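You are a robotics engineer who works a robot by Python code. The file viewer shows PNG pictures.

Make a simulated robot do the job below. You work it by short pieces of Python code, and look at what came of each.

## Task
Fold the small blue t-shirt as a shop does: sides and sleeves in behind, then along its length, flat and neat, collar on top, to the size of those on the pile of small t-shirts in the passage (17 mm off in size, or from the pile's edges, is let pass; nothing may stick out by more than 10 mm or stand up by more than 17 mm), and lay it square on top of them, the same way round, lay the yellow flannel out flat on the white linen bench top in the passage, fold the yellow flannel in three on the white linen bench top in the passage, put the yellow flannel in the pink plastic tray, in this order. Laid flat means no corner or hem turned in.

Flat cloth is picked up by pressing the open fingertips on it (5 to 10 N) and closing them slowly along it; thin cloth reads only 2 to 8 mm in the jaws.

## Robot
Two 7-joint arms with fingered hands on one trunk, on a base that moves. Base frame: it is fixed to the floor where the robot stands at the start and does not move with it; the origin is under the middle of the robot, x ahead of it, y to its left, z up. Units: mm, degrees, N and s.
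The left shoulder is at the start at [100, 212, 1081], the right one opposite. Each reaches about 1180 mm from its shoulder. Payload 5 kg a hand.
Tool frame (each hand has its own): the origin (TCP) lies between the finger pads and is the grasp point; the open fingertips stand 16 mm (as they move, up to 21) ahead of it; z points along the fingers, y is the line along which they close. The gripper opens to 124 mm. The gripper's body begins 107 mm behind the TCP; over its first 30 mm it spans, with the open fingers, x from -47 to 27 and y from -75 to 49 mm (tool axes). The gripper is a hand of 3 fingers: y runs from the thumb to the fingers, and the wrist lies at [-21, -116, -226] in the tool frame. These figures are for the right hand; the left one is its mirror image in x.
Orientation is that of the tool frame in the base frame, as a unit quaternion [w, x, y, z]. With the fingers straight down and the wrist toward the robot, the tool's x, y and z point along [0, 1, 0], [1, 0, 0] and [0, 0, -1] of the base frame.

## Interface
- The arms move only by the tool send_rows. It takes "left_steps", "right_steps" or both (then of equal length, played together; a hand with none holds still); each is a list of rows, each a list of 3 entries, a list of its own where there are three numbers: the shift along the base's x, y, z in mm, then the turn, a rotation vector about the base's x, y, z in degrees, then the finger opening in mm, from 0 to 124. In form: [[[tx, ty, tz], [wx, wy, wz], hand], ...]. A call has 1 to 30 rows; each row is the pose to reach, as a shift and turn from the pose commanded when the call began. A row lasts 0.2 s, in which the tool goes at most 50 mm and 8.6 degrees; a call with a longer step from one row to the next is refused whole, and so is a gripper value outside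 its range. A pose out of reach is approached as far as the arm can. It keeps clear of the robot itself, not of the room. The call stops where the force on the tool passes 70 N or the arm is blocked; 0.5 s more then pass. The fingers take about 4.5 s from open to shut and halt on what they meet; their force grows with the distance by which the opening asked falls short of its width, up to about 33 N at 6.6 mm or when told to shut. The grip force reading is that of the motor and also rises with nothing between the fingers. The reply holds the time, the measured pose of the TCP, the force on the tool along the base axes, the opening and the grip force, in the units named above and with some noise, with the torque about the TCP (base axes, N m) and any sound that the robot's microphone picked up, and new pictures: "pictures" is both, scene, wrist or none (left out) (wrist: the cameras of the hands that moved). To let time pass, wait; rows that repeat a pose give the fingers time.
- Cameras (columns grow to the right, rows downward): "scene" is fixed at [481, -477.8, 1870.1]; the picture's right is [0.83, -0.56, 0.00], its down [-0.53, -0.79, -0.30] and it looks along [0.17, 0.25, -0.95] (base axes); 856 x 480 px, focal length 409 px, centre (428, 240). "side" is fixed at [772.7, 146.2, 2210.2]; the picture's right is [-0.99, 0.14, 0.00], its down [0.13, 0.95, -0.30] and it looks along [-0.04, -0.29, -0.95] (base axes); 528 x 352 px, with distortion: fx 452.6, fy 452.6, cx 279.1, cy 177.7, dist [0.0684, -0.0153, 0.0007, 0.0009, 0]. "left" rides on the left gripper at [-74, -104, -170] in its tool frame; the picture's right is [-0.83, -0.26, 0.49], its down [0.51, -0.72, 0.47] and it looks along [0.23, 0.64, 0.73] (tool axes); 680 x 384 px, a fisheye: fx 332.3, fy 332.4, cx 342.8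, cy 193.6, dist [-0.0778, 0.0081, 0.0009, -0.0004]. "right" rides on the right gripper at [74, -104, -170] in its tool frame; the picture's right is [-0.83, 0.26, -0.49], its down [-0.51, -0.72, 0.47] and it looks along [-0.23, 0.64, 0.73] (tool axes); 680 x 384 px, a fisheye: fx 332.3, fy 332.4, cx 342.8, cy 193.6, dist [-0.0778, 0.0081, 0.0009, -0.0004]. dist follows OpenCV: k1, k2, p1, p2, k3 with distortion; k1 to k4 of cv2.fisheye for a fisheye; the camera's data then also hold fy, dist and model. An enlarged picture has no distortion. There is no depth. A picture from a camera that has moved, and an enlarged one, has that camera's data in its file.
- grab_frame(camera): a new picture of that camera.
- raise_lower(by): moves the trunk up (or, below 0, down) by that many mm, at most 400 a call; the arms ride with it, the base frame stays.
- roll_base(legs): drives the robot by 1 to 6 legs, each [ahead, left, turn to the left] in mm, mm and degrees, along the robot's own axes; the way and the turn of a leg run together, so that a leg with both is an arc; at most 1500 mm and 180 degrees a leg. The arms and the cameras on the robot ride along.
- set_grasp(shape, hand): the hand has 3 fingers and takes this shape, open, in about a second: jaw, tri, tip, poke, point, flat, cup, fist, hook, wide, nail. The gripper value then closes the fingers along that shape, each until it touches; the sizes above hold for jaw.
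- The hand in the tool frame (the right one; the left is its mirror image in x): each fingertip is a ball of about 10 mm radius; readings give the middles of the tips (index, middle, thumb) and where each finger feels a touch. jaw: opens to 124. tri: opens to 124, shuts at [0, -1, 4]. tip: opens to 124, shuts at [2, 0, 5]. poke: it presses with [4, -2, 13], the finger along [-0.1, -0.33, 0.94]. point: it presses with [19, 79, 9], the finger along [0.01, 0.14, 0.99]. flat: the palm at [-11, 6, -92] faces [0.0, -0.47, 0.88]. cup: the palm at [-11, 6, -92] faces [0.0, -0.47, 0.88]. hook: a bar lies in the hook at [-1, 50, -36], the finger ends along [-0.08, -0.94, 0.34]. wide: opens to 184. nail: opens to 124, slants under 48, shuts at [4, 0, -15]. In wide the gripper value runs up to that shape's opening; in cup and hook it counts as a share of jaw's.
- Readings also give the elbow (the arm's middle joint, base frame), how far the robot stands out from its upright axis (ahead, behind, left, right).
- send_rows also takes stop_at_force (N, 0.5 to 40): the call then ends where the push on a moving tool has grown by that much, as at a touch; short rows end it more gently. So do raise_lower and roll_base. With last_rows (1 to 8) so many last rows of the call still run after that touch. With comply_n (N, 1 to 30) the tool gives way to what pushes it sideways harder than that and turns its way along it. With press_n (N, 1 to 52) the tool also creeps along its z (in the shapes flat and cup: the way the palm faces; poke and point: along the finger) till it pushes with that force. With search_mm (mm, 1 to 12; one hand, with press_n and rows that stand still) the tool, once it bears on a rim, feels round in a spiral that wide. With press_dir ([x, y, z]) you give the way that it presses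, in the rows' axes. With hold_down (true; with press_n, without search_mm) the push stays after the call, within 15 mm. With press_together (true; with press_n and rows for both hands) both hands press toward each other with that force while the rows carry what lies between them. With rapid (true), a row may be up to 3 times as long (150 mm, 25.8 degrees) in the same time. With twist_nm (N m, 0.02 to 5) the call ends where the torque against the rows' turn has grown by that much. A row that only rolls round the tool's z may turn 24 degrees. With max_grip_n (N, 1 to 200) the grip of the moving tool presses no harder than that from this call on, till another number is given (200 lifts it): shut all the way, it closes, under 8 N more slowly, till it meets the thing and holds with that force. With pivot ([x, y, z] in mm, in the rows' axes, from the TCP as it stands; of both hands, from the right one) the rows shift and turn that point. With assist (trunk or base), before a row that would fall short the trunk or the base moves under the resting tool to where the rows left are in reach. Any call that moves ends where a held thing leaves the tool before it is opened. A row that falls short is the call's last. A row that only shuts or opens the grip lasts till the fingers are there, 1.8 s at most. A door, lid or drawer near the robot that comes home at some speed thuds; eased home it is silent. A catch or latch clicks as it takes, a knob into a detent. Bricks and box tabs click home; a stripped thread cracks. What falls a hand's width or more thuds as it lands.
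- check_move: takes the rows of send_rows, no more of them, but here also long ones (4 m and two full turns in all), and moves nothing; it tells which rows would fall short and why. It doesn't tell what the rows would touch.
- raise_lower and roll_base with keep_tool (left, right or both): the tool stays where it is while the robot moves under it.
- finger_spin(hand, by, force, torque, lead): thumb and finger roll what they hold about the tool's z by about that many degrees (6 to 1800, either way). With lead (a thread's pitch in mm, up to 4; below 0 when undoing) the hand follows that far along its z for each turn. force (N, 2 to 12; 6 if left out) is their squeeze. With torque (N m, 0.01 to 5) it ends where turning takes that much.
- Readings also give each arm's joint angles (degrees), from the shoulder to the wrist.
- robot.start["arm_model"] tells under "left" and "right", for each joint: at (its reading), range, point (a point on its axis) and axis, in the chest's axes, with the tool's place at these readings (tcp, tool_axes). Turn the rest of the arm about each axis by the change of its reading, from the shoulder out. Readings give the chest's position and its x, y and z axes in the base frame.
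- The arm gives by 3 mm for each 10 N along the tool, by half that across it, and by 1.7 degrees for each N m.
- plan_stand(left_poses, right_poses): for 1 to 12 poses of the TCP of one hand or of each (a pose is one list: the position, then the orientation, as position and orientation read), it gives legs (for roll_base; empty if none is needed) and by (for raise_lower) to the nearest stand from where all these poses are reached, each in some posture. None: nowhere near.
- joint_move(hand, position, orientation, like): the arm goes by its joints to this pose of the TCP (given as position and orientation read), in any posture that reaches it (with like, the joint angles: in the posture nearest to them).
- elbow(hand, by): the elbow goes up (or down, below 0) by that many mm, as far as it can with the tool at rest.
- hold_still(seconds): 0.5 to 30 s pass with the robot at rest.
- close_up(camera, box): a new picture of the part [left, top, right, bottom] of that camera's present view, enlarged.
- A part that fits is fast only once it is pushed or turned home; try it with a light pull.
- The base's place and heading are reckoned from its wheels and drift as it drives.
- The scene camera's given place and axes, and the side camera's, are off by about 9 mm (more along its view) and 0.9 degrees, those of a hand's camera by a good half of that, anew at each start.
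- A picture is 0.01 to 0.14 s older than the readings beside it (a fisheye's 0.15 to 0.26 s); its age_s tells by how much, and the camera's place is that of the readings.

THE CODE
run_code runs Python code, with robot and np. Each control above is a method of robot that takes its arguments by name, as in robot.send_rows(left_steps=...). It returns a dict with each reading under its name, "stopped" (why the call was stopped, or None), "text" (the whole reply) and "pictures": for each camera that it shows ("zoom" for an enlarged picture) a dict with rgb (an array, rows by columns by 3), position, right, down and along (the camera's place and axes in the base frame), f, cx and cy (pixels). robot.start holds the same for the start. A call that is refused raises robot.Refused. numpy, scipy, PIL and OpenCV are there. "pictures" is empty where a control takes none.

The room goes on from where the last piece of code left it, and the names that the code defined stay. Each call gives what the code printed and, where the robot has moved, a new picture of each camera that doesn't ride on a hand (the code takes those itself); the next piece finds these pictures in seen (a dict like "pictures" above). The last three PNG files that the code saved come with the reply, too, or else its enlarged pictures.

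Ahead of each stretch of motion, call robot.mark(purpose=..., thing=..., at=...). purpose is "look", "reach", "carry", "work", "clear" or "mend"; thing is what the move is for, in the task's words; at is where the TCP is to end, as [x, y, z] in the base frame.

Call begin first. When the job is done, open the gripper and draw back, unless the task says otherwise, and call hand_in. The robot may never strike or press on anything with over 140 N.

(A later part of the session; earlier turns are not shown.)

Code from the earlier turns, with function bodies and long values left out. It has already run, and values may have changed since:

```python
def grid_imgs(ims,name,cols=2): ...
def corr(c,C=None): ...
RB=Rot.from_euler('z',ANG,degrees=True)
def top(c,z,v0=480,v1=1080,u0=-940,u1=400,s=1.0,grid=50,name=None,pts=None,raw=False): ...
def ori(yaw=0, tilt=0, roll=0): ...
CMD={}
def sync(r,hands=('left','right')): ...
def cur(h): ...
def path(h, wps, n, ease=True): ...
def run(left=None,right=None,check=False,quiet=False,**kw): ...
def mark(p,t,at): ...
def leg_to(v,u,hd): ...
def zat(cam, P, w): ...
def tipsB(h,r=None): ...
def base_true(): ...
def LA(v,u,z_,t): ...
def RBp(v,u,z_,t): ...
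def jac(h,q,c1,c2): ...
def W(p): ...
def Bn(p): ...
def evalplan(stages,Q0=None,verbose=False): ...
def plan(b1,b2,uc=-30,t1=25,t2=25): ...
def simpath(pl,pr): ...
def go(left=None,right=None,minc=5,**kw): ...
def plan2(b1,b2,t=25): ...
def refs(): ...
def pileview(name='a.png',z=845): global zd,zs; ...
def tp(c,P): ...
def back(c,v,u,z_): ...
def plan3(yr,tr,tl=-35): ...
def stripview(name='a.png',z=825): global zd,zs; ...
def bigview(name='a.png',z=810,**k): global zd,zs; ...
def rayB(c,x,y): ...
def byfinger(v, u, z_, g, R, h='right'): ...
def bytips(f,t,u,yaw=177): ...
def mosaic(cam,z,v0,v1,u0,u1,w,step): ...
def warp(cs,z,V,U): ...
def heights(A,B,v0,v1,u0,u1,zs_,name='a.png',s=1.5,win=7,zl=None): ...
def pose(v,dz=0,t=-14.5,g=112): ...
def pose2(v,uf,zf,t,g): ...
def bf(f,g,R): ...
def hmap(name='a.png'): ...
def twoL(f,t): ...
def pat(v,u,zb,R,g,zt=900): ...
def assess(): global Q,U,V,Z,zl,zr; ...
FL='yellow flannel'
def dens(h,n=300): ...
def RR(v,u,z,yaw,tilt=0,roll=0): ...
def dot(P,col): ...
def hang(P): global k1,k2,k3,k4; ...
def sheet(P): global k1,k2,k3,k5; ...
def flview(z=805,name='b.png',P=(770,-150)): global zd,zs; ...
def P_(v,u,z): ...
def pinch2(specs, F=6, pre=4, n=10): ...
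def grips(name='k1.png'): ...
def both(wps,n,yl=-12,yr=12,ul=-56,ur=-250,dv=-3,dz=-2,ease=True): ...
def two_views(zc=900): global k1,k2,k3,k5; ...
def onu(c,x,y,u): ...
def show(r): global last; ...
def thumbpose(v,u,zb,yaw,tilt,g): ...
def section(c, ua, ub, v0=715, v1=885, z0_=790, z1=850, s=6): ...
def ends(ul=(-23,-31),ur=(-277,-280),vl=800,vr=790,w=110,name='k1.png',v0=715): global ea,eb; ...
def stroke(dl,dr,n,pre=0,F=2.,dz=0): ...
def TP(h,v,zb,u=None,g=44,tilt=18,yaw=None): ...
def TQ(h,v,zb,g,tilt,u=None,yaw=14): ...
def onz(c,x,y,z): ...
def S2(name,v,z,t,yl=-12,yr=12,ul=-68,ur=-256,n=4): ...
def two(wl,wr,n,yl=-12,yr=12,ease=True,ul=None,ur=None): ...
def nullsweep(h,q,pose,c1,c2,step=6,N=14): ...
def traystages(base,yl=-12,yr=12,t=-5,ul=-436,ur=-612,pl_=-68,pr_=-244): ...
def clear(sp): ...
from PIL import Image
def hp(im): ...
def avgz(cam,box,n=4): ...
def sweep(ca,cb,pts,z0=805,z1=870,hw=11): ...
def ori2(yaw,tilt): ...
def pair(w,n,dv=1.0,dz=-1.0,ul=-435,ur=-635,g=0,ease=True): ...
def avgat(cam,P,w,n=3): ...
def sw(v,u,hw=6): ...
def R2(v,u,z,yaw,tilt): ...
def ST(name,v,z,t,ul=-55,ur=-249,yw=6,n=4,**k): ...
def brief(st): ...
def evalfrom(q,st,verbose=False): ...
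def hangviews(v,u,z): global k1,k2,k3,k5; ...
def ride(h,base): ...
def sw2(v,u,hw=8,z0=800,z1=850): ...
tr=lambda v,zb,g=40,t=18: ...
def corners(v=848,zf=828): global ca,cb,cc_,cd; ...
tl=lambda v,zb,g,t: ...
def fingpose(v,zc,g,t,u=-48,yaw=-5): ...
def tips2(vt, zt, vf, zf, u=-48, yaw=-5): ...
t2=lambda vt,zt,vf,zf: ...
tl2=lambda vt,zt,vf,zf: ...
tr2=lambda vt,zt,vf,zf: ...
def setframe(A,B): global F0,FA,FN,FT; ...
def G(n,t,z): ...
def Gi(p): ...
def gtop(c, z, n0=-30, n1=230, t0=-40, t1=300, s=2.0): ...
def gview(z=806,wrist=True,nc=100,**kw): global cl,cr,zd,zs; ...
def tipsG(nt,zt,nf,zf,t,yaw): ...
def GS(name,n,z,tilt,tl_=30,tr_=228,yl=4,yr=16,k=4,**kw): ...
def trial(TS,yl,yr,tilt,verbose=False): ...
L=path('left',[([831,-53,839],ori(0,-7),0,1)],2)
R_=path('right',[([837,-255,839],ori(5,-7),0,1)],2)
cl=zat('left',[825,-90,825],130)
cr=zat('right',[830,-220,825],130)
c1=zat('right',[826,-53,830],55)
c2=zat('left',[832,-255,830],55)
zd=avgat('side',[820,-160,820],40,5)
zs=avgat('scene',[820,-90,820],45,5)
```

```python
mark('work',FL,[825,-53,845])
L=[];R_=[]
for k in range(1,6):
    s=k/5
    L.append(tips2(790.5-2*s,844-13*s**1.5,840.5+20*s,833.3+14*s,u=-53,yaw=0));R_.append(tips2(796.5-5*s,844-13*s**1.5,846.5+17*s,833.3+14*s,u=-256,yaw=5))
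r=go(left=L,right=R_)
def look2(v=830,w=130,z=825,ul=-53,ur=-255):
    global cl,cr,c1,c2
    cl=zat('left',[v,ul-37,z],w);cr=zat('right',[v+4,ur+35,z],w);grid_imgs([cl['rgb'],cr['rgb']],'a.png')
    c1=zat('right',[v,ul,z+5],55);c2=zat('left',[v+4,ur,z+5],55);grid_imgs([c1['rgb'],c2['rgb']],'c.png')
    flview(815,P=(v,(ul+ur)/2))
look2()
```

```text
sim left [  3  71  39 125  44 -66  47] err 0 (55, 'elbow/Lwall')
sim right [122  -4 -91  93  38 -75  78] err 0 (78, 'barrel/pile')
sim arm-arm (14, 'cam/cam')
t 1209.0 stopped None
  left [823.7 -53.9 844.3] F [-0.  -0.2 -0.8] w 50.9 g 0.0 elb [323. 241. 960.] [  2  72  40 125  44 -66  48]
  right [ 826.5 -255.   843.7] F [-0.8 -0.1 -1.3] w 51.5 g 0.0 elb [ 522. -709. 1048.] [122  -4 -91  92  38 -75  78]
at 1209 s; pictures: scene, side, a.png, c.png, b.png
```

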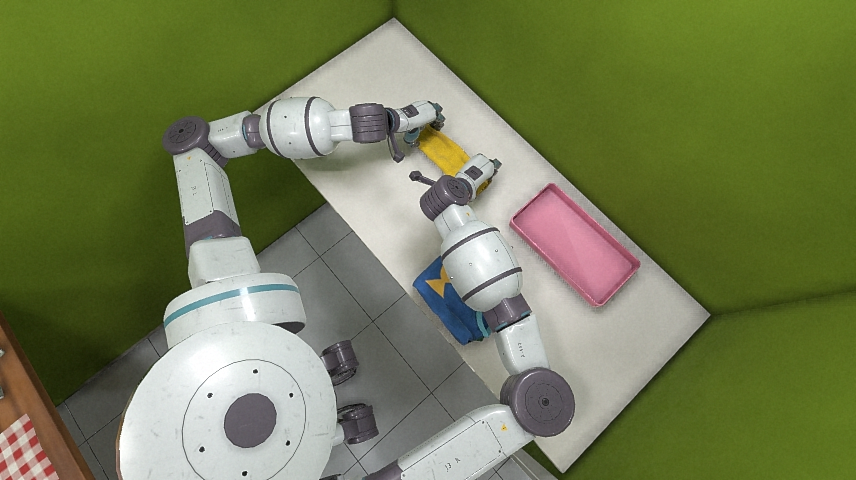

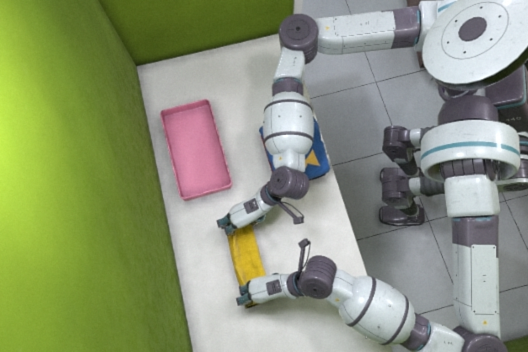

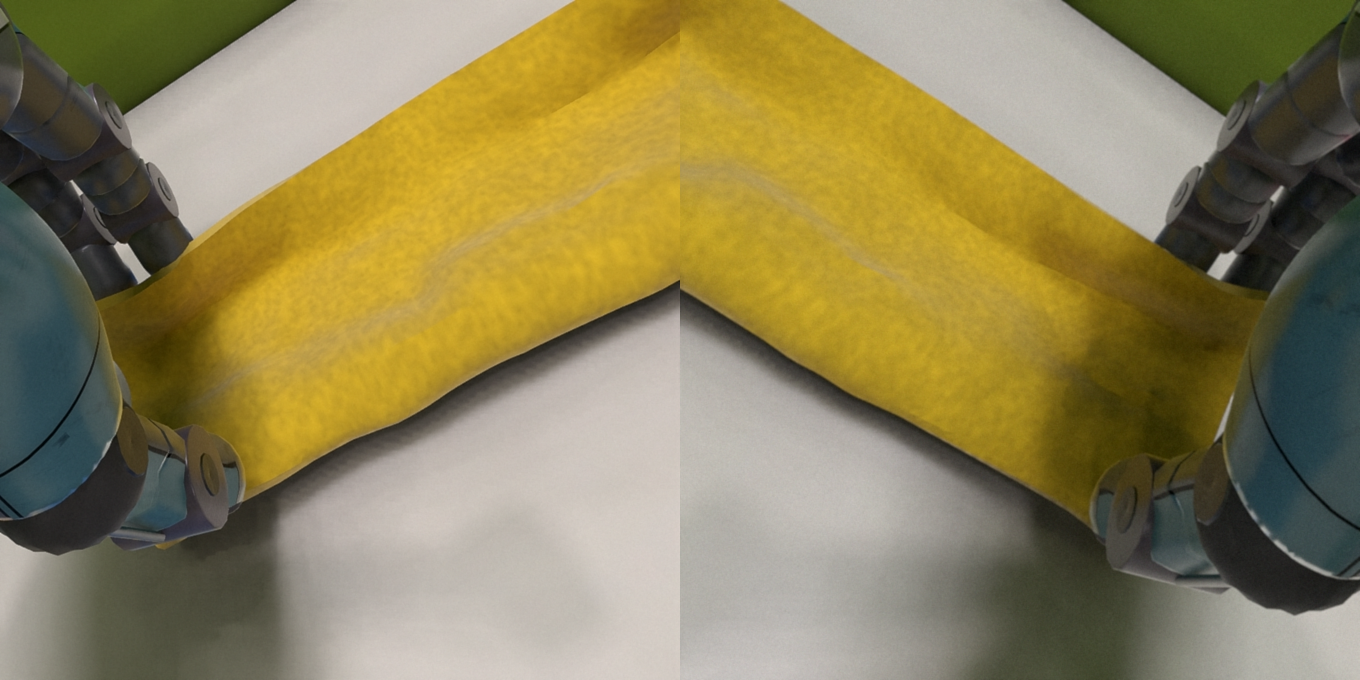

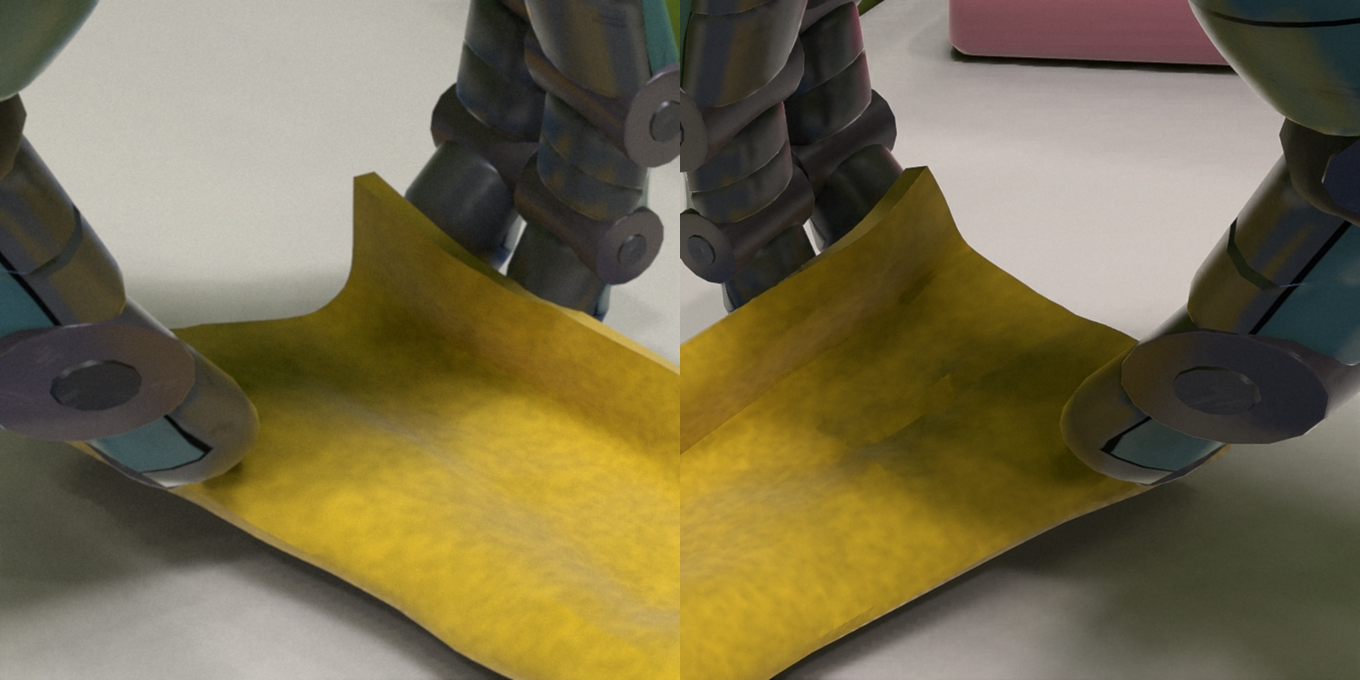

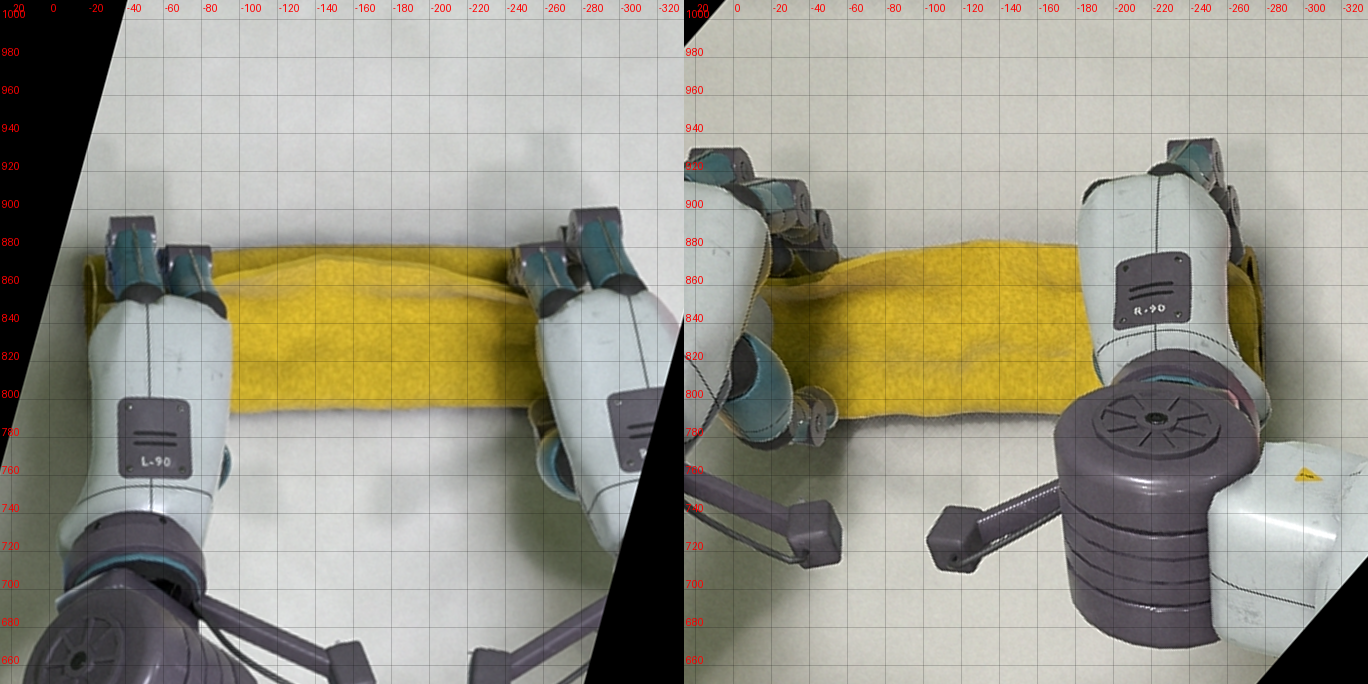

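```python
mark('clear',FL,[860,-56,898])
L=path('left',[([848,-54,852],ori(-1,11),54,1),([859,-55,872],ori(-3,6),54,2),([860,-56,898],ori(-5,0),54,3)],8)
R_=path('right',[([851,-254,852],ori(5,11),54,1),([861,-252,872],ori(6,6),54,2),([862,-250,898],ori(6,0),54,3)],8)
r=go(left=L,right=R_)
cl=zat('left',[835,-100,815],130);cr=zat('right',[835,-200,815],130);grid_imgs([cl['rgb'],cr['rgb']],'a.png')
c1=zat('right',[835,-35,815],50);c2=zat('left',[835,-265,815],50);grid_imgs([c1['rgb'],c2['rgb']],'c.png')
flview(815,P=(835,-150))
```

```text
sim left [  5  86  39 112  68 -69  38] err 0 (54, 'elbow/Lwall')
sim right [127  -9 -85  77  57 -76  62] err 0 (80, 'barrel/pile')
sim arm-arm (18, 'cam/cam')
t 1211.0 stopped None
  left [860.1 -55.2 897.7] F [ 0.2  0.3 -0.7] w 51.3 g 0.1 elb [ 393.  233. 1058.] [  6  86  39 112  67 -69  38]
  right [ 861.3 -250.5  897.7] F [-1.  -0.2 -1.6] w 51.7 g 0.1 elb [ 531. -665. 1085.] [126  -9 -85  77  57 -77  61]
at 1211 s; pictures: scene, side, a.png, c.png, b.png
```

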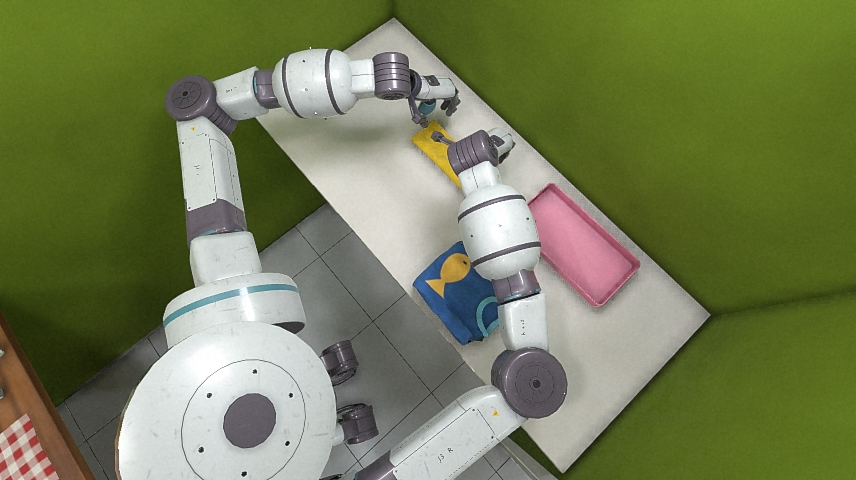

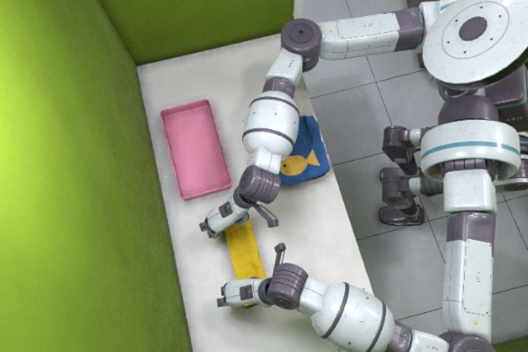

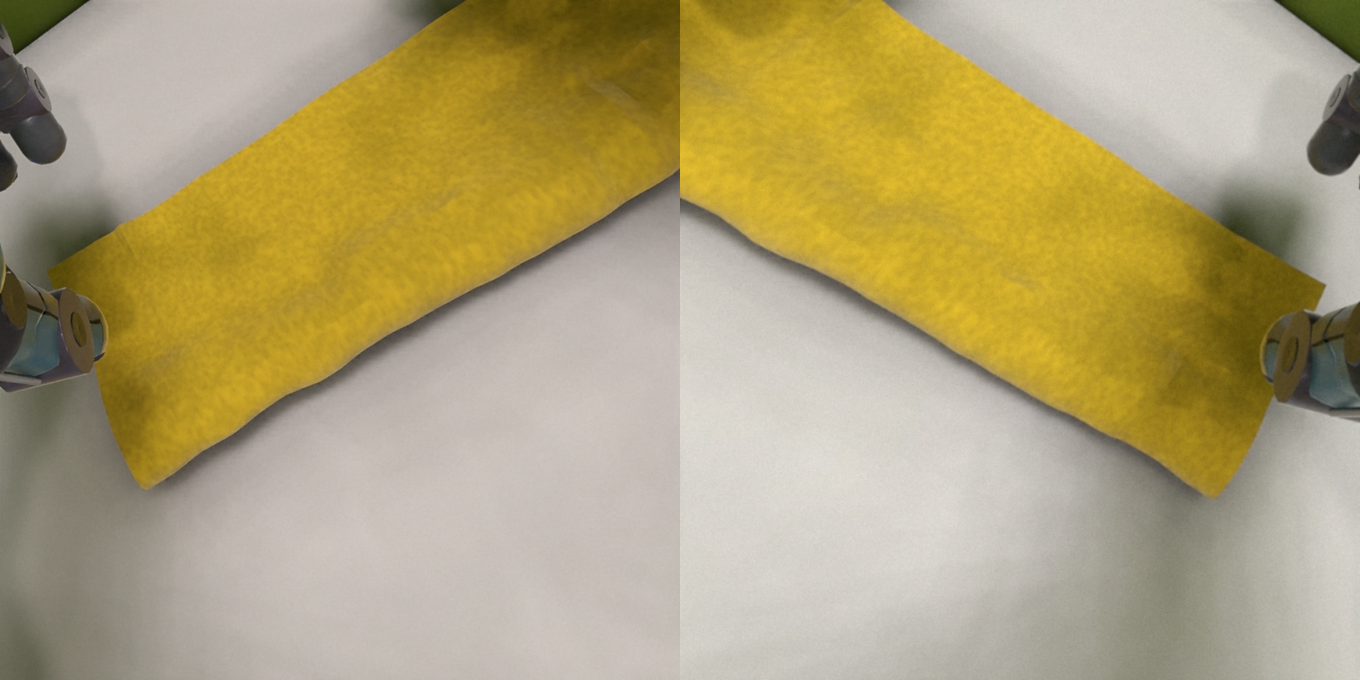

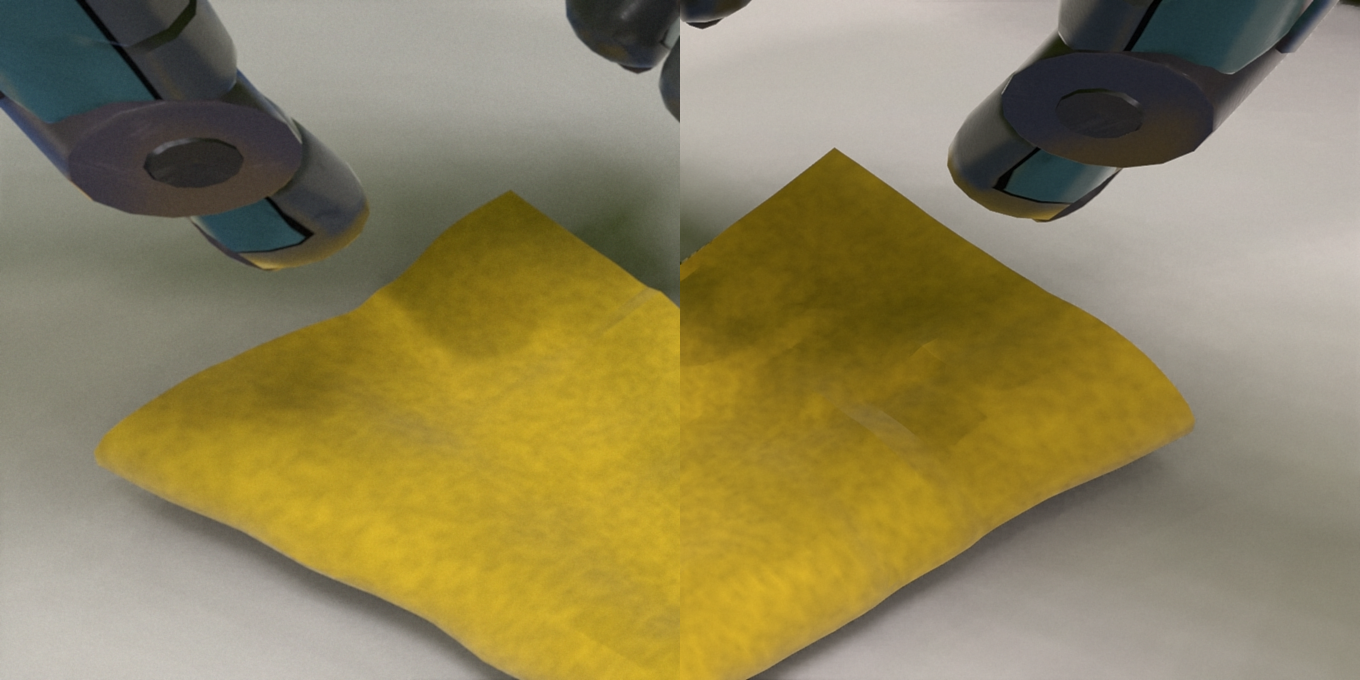

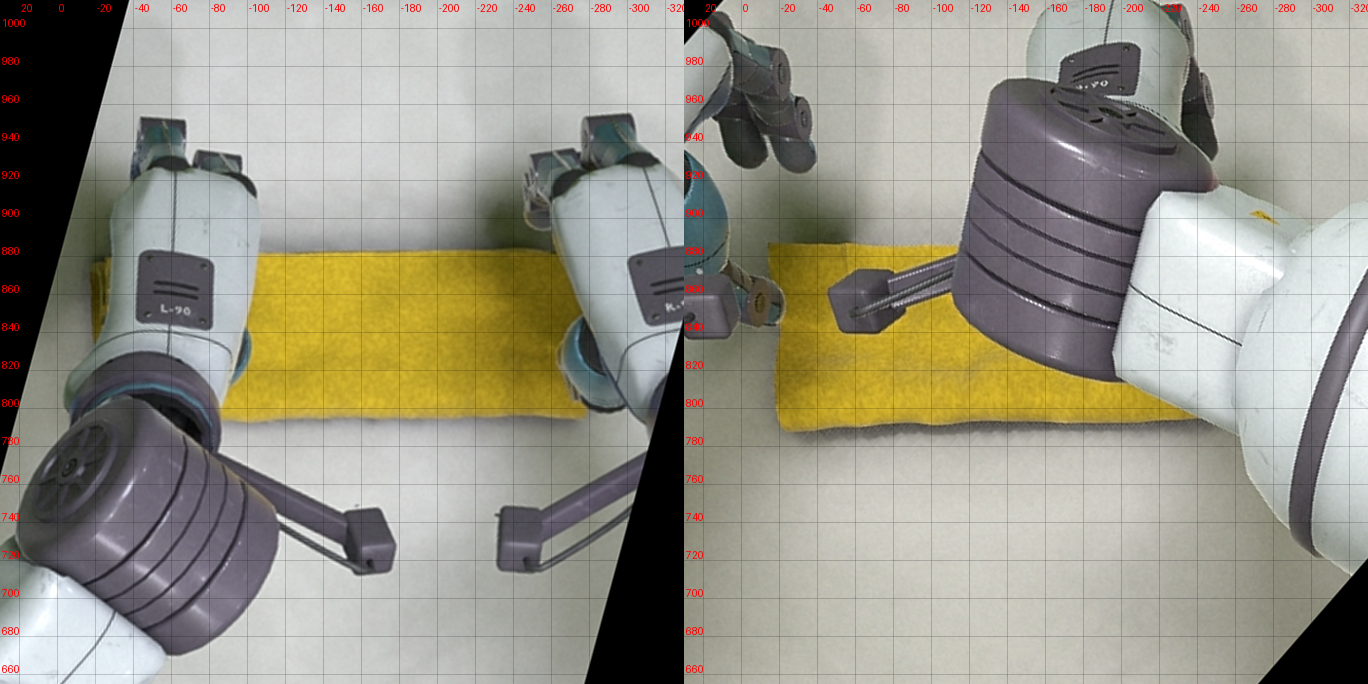

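```python
def trial(TS,verbose=False,ul=-440,ur=-635):
    st=[dict(name='drive',n=8,base=TS),ST('pinch',870,822,-6,ul=-56,ur=-250),ST('shut',845,822,-6,ul=-56,ur=-250,n=2),ST('lift',850,925,0,ul=-70,ur=-264),
    ST('tray0',866,925,0,ul=ul,ur=ur,n=10),ST('tray1',870,875,0,ul=ul,ur=ur,n=3),ST('tray2',905,829,-3,ul=ul,ur=ur,n=3),ST('open',925,835,10,ul=ul,ur=ur,n=3),ST('up',915,930,3,ul=ul,ur=ur,n=3)]
    if verbose: brief(st)
    else: return evalplan(st)[:2]
for TS in [(58,-283,-28),(58,-270,-28),(58,-260,-30),(65,-270,-30),(50,-270,-30),(45,-270,-28),(58,-283,-32)]: print(TS,trial(TS))
trial((58,-283,-28),True)
```

```text
(58, -283, -28) ((37, 'tray0 right elbow/Rwall'), 0)
(58, -270, -28) ((40, 'shut left elbow/Lwall'), 0)
(58, -260, -30) ((34, 'shut left elbow/bench'), 0)
(65, -270, -30) ((28, 'shut left elbow/bench'), 0)
(50, -270, -30) ((38, 'shut left elbow/bench'), 0)
(45, -270, -28) ((41, 'lift left elbow/Lwall'), 0)
(58, -283, -32) ((19, 'pinch left elbow/bench'), 63)
drive       l [  5  64  55 123  57 -90  36] err 0 (52, 'elbow/bench') elb [456 240 918] | r [126 -16 -84  76  59 -73  54] err 0 (135, 'knuck/back') elb [ 483 -6
pinch       l [  3  64  48 118  58 -84  35] err 0 (50, 'elbow/bench') elb [454 240 916] | r [121 -19 -87  70  61 -71  50] err 0 (76, 'knuck/bench') elb [ 486 -6
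shut        l [  2  62  50 121  57 -86  36] err 0 (45, 'elbow/bench') elb [437 242 903] | r [121 -17 -88  75  60 -73  54] err 0 (76, 'knuck/bench') elb [ 482 -6
lift        l [  6  66  56 124  60 -92  38] err 0 (47, 'elbow/bench') elb [468 239 931] | r [127 -14 -83  80  60 -75  55] err 0 (102, 'knuck/bench') elb [ 477 -
tray0       l [ -9 125  42 116  70 -68  90] err 0 (59, 'elbow/Lwall') elb [ 666   11 1271] | r [124  14 -78  79  71 -67  25] err 0 (37, 'elbow/Rwall') elb [ 358 -8
tray1       l [-13 125  41 116  65 -66  94] err 0 (92, 'knuck/tray') elb [ 678    1 1254] | r [121  14 -80  79  68 -64  26] err 0 (37, 'fore0/Rwall') elb [ 357 -8
tray2       l [-18 126  40 109  66 -60  91] err 0 (45, 'knuck/tray') elb [ 692  -16 1235] | r [119   8 -81  68  70 -62  20] err 0 (38, 'elbow/Rwall') elb [ 387 -8
open        l [-19 127  39 113  48 -64 102] err 0 (48, 'knuck/tray') elb [ 693  -18 1234] | r [117  12 -81  75  59 -51  27] err 0 (41, 'elbow/Rwall') elb [ 366 -8
up          l [-10 126  41 111  67 -65  88] err 0 (83, 'thumb/tray') elb [ 670    1 1272] | r [125  10 -78  71  70 -63  22] err 0 (38, 'elbow/Rwall') elb [ 383 -8
((37, 'tray0 right elbow/Rwall'), 0)
at 1211 s; pictures: none, as the robot has not moved
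```

```python
print(trial((58,-277,-28)))
mark('reach',FL,[860,-56,898])
r=robot.roll_base(legs=[leg_to(58,-277,-28)],keep_tool='both'); show(r); sync(r)
print(base_true())
cl=zat('left',[835,-100,815],130);cr=zat('right',[835,-200,815],130);grid_imgs([cl['rgb'],cr['rgb']],'a.png')
flview(815,P=(835,-150))
print(tipsB('left').round(),tipsB('right').round())
```

```text
((39, 'tray0 right fore0/Rwall'), 0)
t 1213.9 stopped None
  left [861.3 -55.4 897.7] F [-0.   0.5 -0.6] w 51.3 g 0.0 elb [461. 247. 923.] [  4  65  55 123  58 -89  37]
  right [ 863.4 -250.3  897.1] F [-1.4  0.3 -1.8] w 51.7 g 0.0 elb [ 482. -631. 1084.] [126 -16 -85  77  59 -73  54]
(array([  63.96380054, -275.58989862,    0.        ]), np.float64(-28.1))
[[896. -68. 892.]
 [898. -43. 892.]
 [824. -52. 894.]] [[ 898. -238.  891.]
 [ 902. -263.  892.]
 [ 827. -254.  894.]]
at 1214 s; pictures: scene, side, a.png, b.png
```

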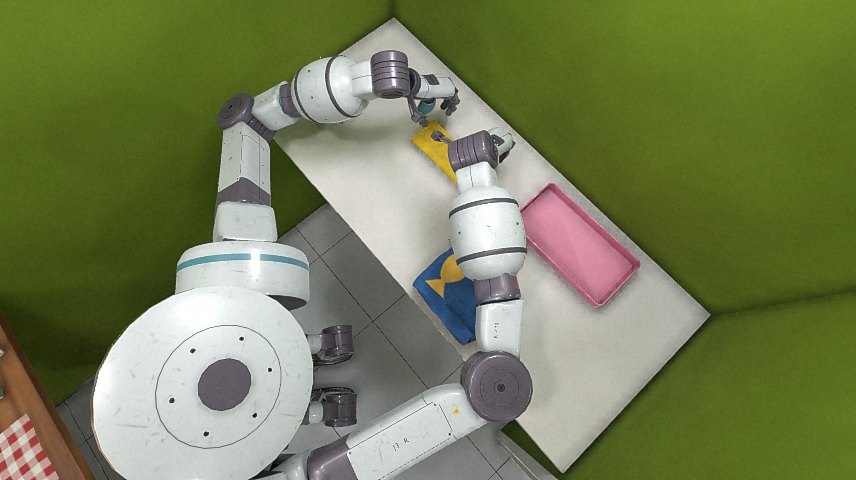

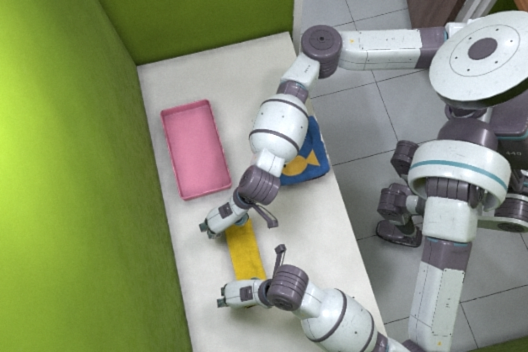

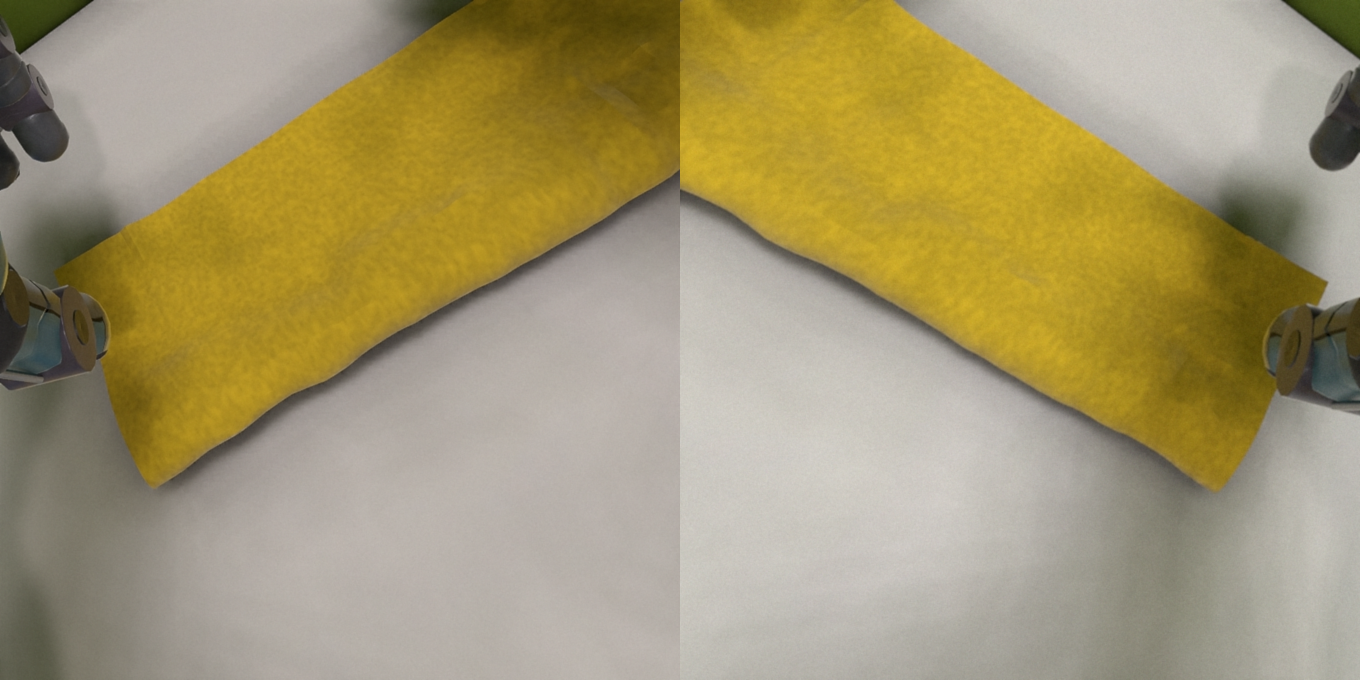

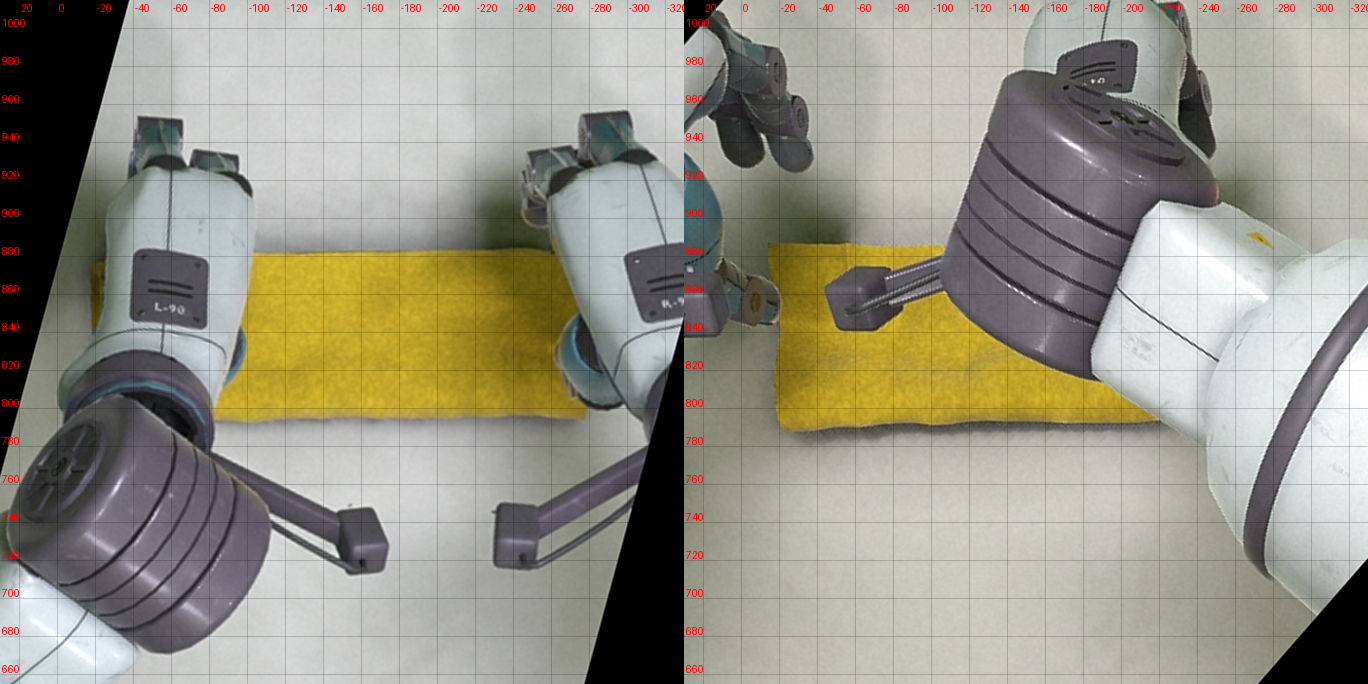

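```python
mark('reach',FL,[871,-56,824])
L=path('left',[([869,-56,860],ori2(-6,-3),48,1),([870,-56,824],ori2(-6,-6),46,2)],7)
R_=path('right',[([871,-249,860],ori2(6,-3),48,1),([872,-249,824],ori2(6,-6),46,2)],7)
r=go(left=L,right=R_)
print(tipsB('left').round(),tipsB('right').round())
look2(v=855,z=815,ul=-56,ur=-249)
```

```text
sim left [  3  65  47 118  58 -84  37] err 0 (47, 'elbow/Lwall')
sim right [121 -18 -87  70  61 -71  50] err 0 (78, 'knuck/bench')
sim arm-arm (19, 'cam/cam')
t 1215.8 stopped None
  left [870.  -55.7 823.9] F [-0.3  0.3  0.1] w 46.7 g 0.0 elb [459. 247. 920.] [  3  65  47 118  58 -84  36]
  right [ 872.  -249.   823.8] F [-1.1 -0.1 -2.2] w 46.0 g 0.1 elb [ 486. -611. 1051.] [122 -18 -88  70  62 -70  50]
[[902. -67. 816.]
 [904. -44. 816.]
 [836. -52. 824.]] [[ 904. -237.  816.]
 [ 906. -262.  815.]
 [ 838. -252.  824.]]
at 1216 s; pictures: scene, side, a.png, c.png, b.png
```

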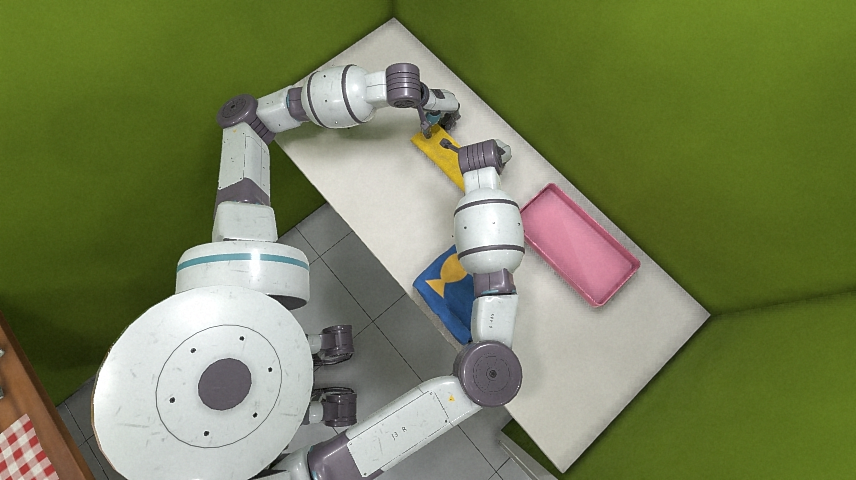

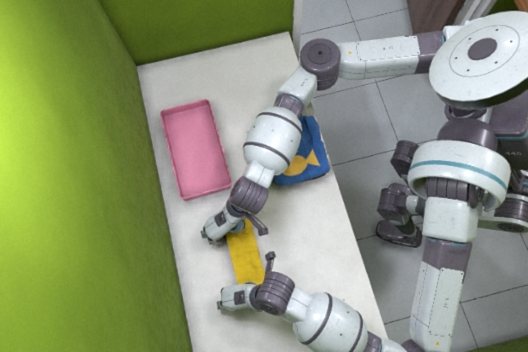

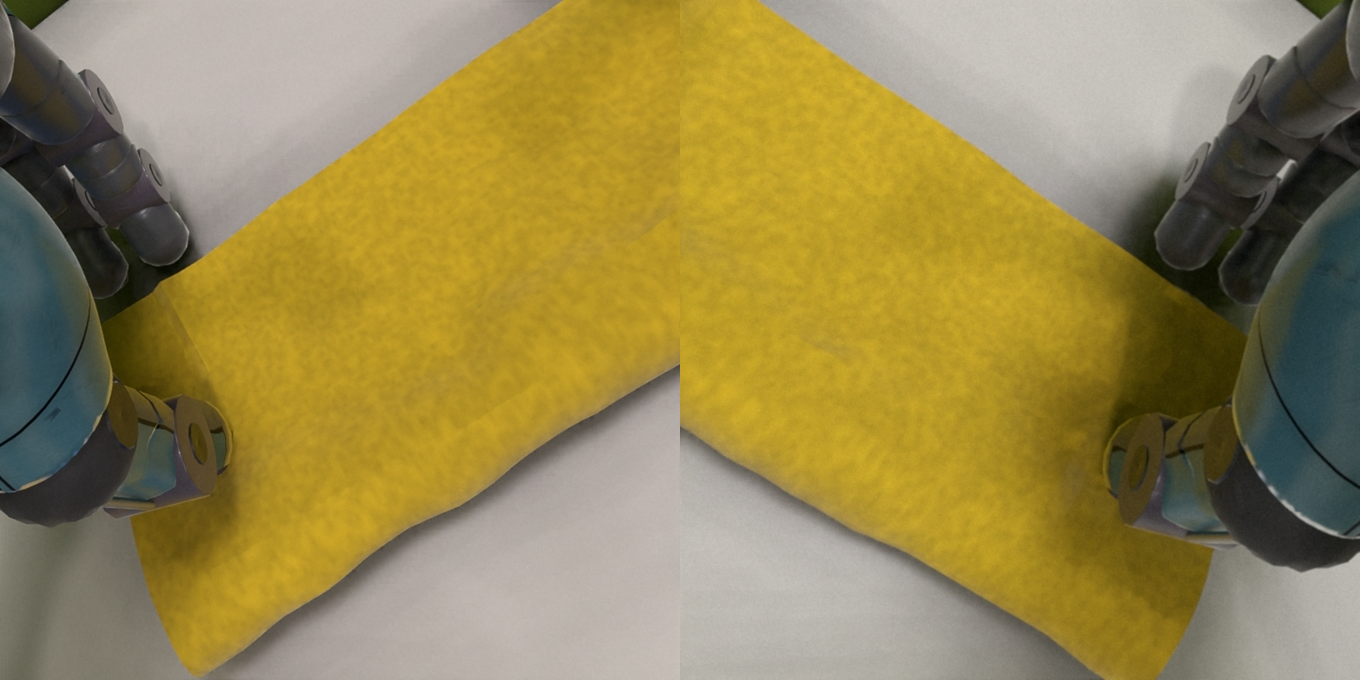

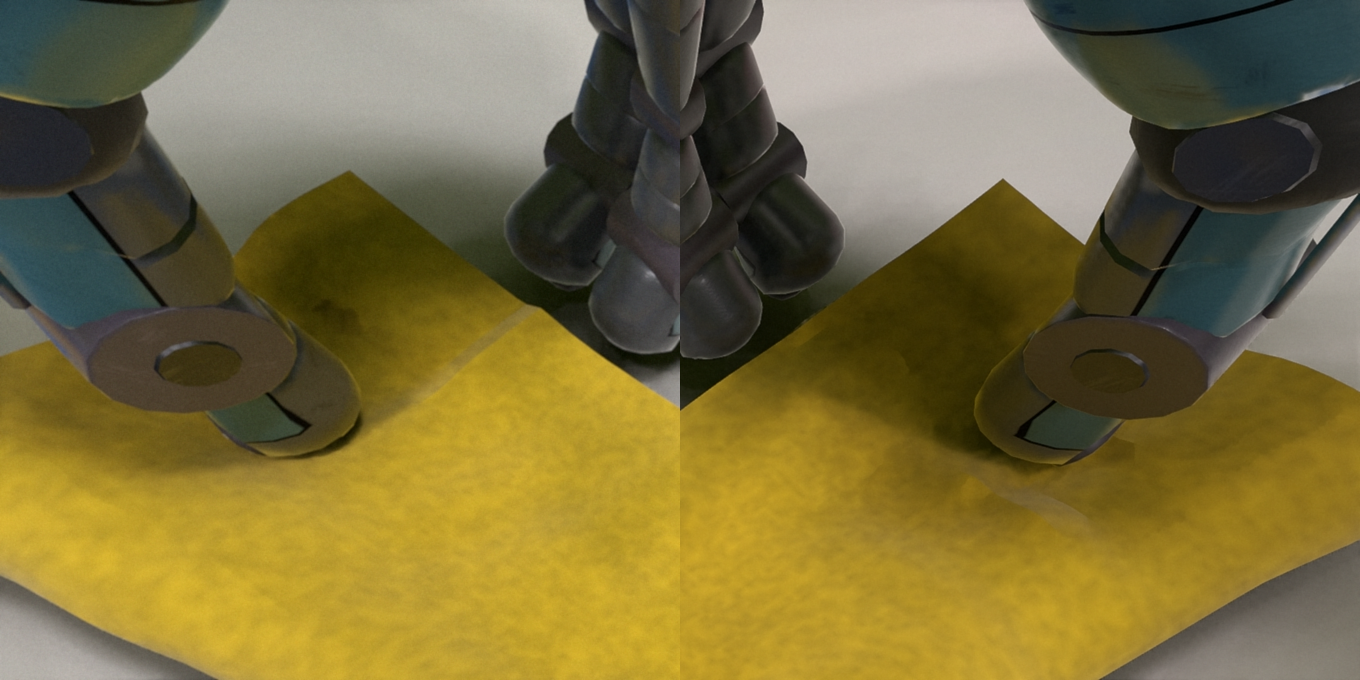

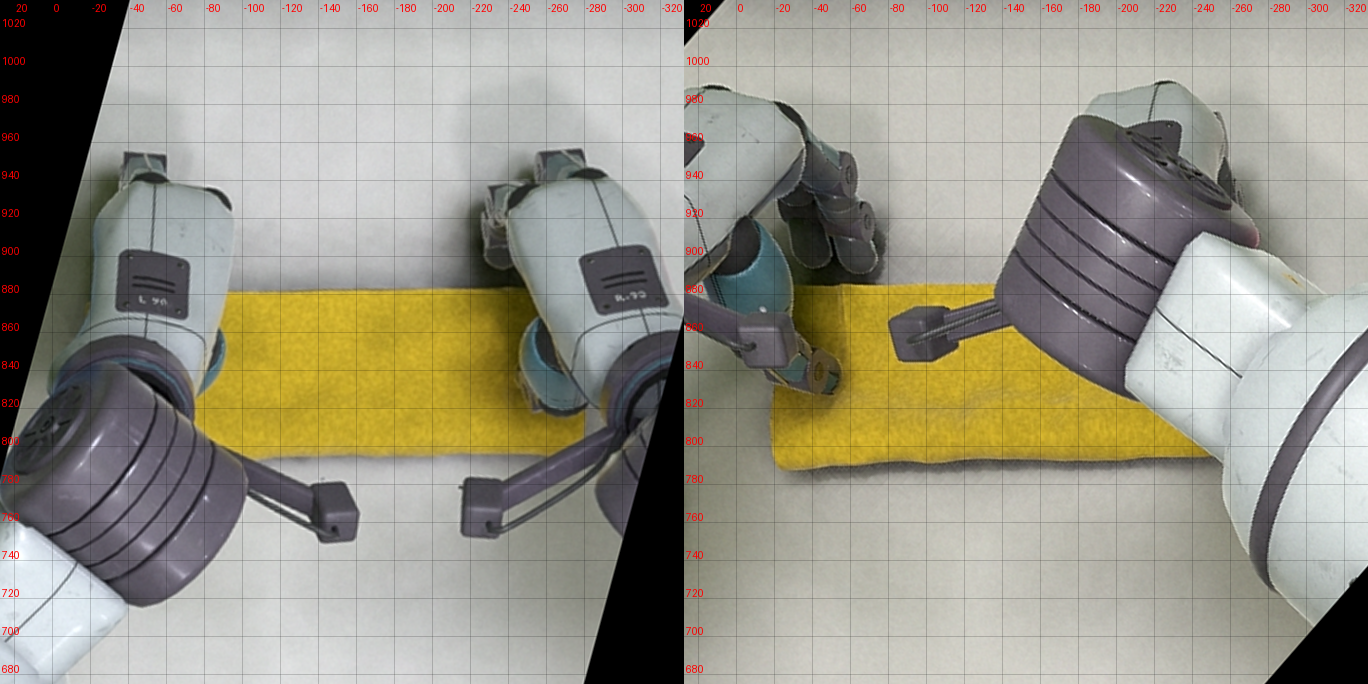

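```python
mark('reach',FL,[847,-54,820])
A={};PIN={}
for h in('left','right'):
    p,R,g=cur(h);yv=RB.inv().apply(R.apply([0,1,0]));yv[2]=0;yv/=np.linalg.norm(yv);PIN[h]=yv
    A[h]=[(p,R,46.)]*4+[(p-yv*(46-g_)/2,R,g_) for g_ in(41,36,31,26,21)]
r=run(**A,press_n=5)
for h in A: CMD[h][2]=21.
print(tipsB('left').round(),tipsB('right').round())
look2(v=855,z=815,ul=-56,ur=-249)
```

```text
t 1218.1 stopped None
  left [855.7 -54.6 818.5] F [-1.4  0.3  2.8] w 21.5 g 20.7 elb [447. 249. 909.] [  3  63  48 120  57 -85  36]
  right [ 858.4 -249.7  817.1] F [1.3 0.6 5.2] w 14.6 g 7.7 elb [ 483. -622. 1045.] [121 -17 -89  73  61 -71  52]
[[870. -65. 814.]
 [873. -40. 814.]
 [846. -54. 819.]] [[ 870. -240.  812.]
 [ 875. -263.  812.]
 [ 848. -249.  817.]]
at 1219 s; pictures: scene, side, a.png, c.png, b.png
```

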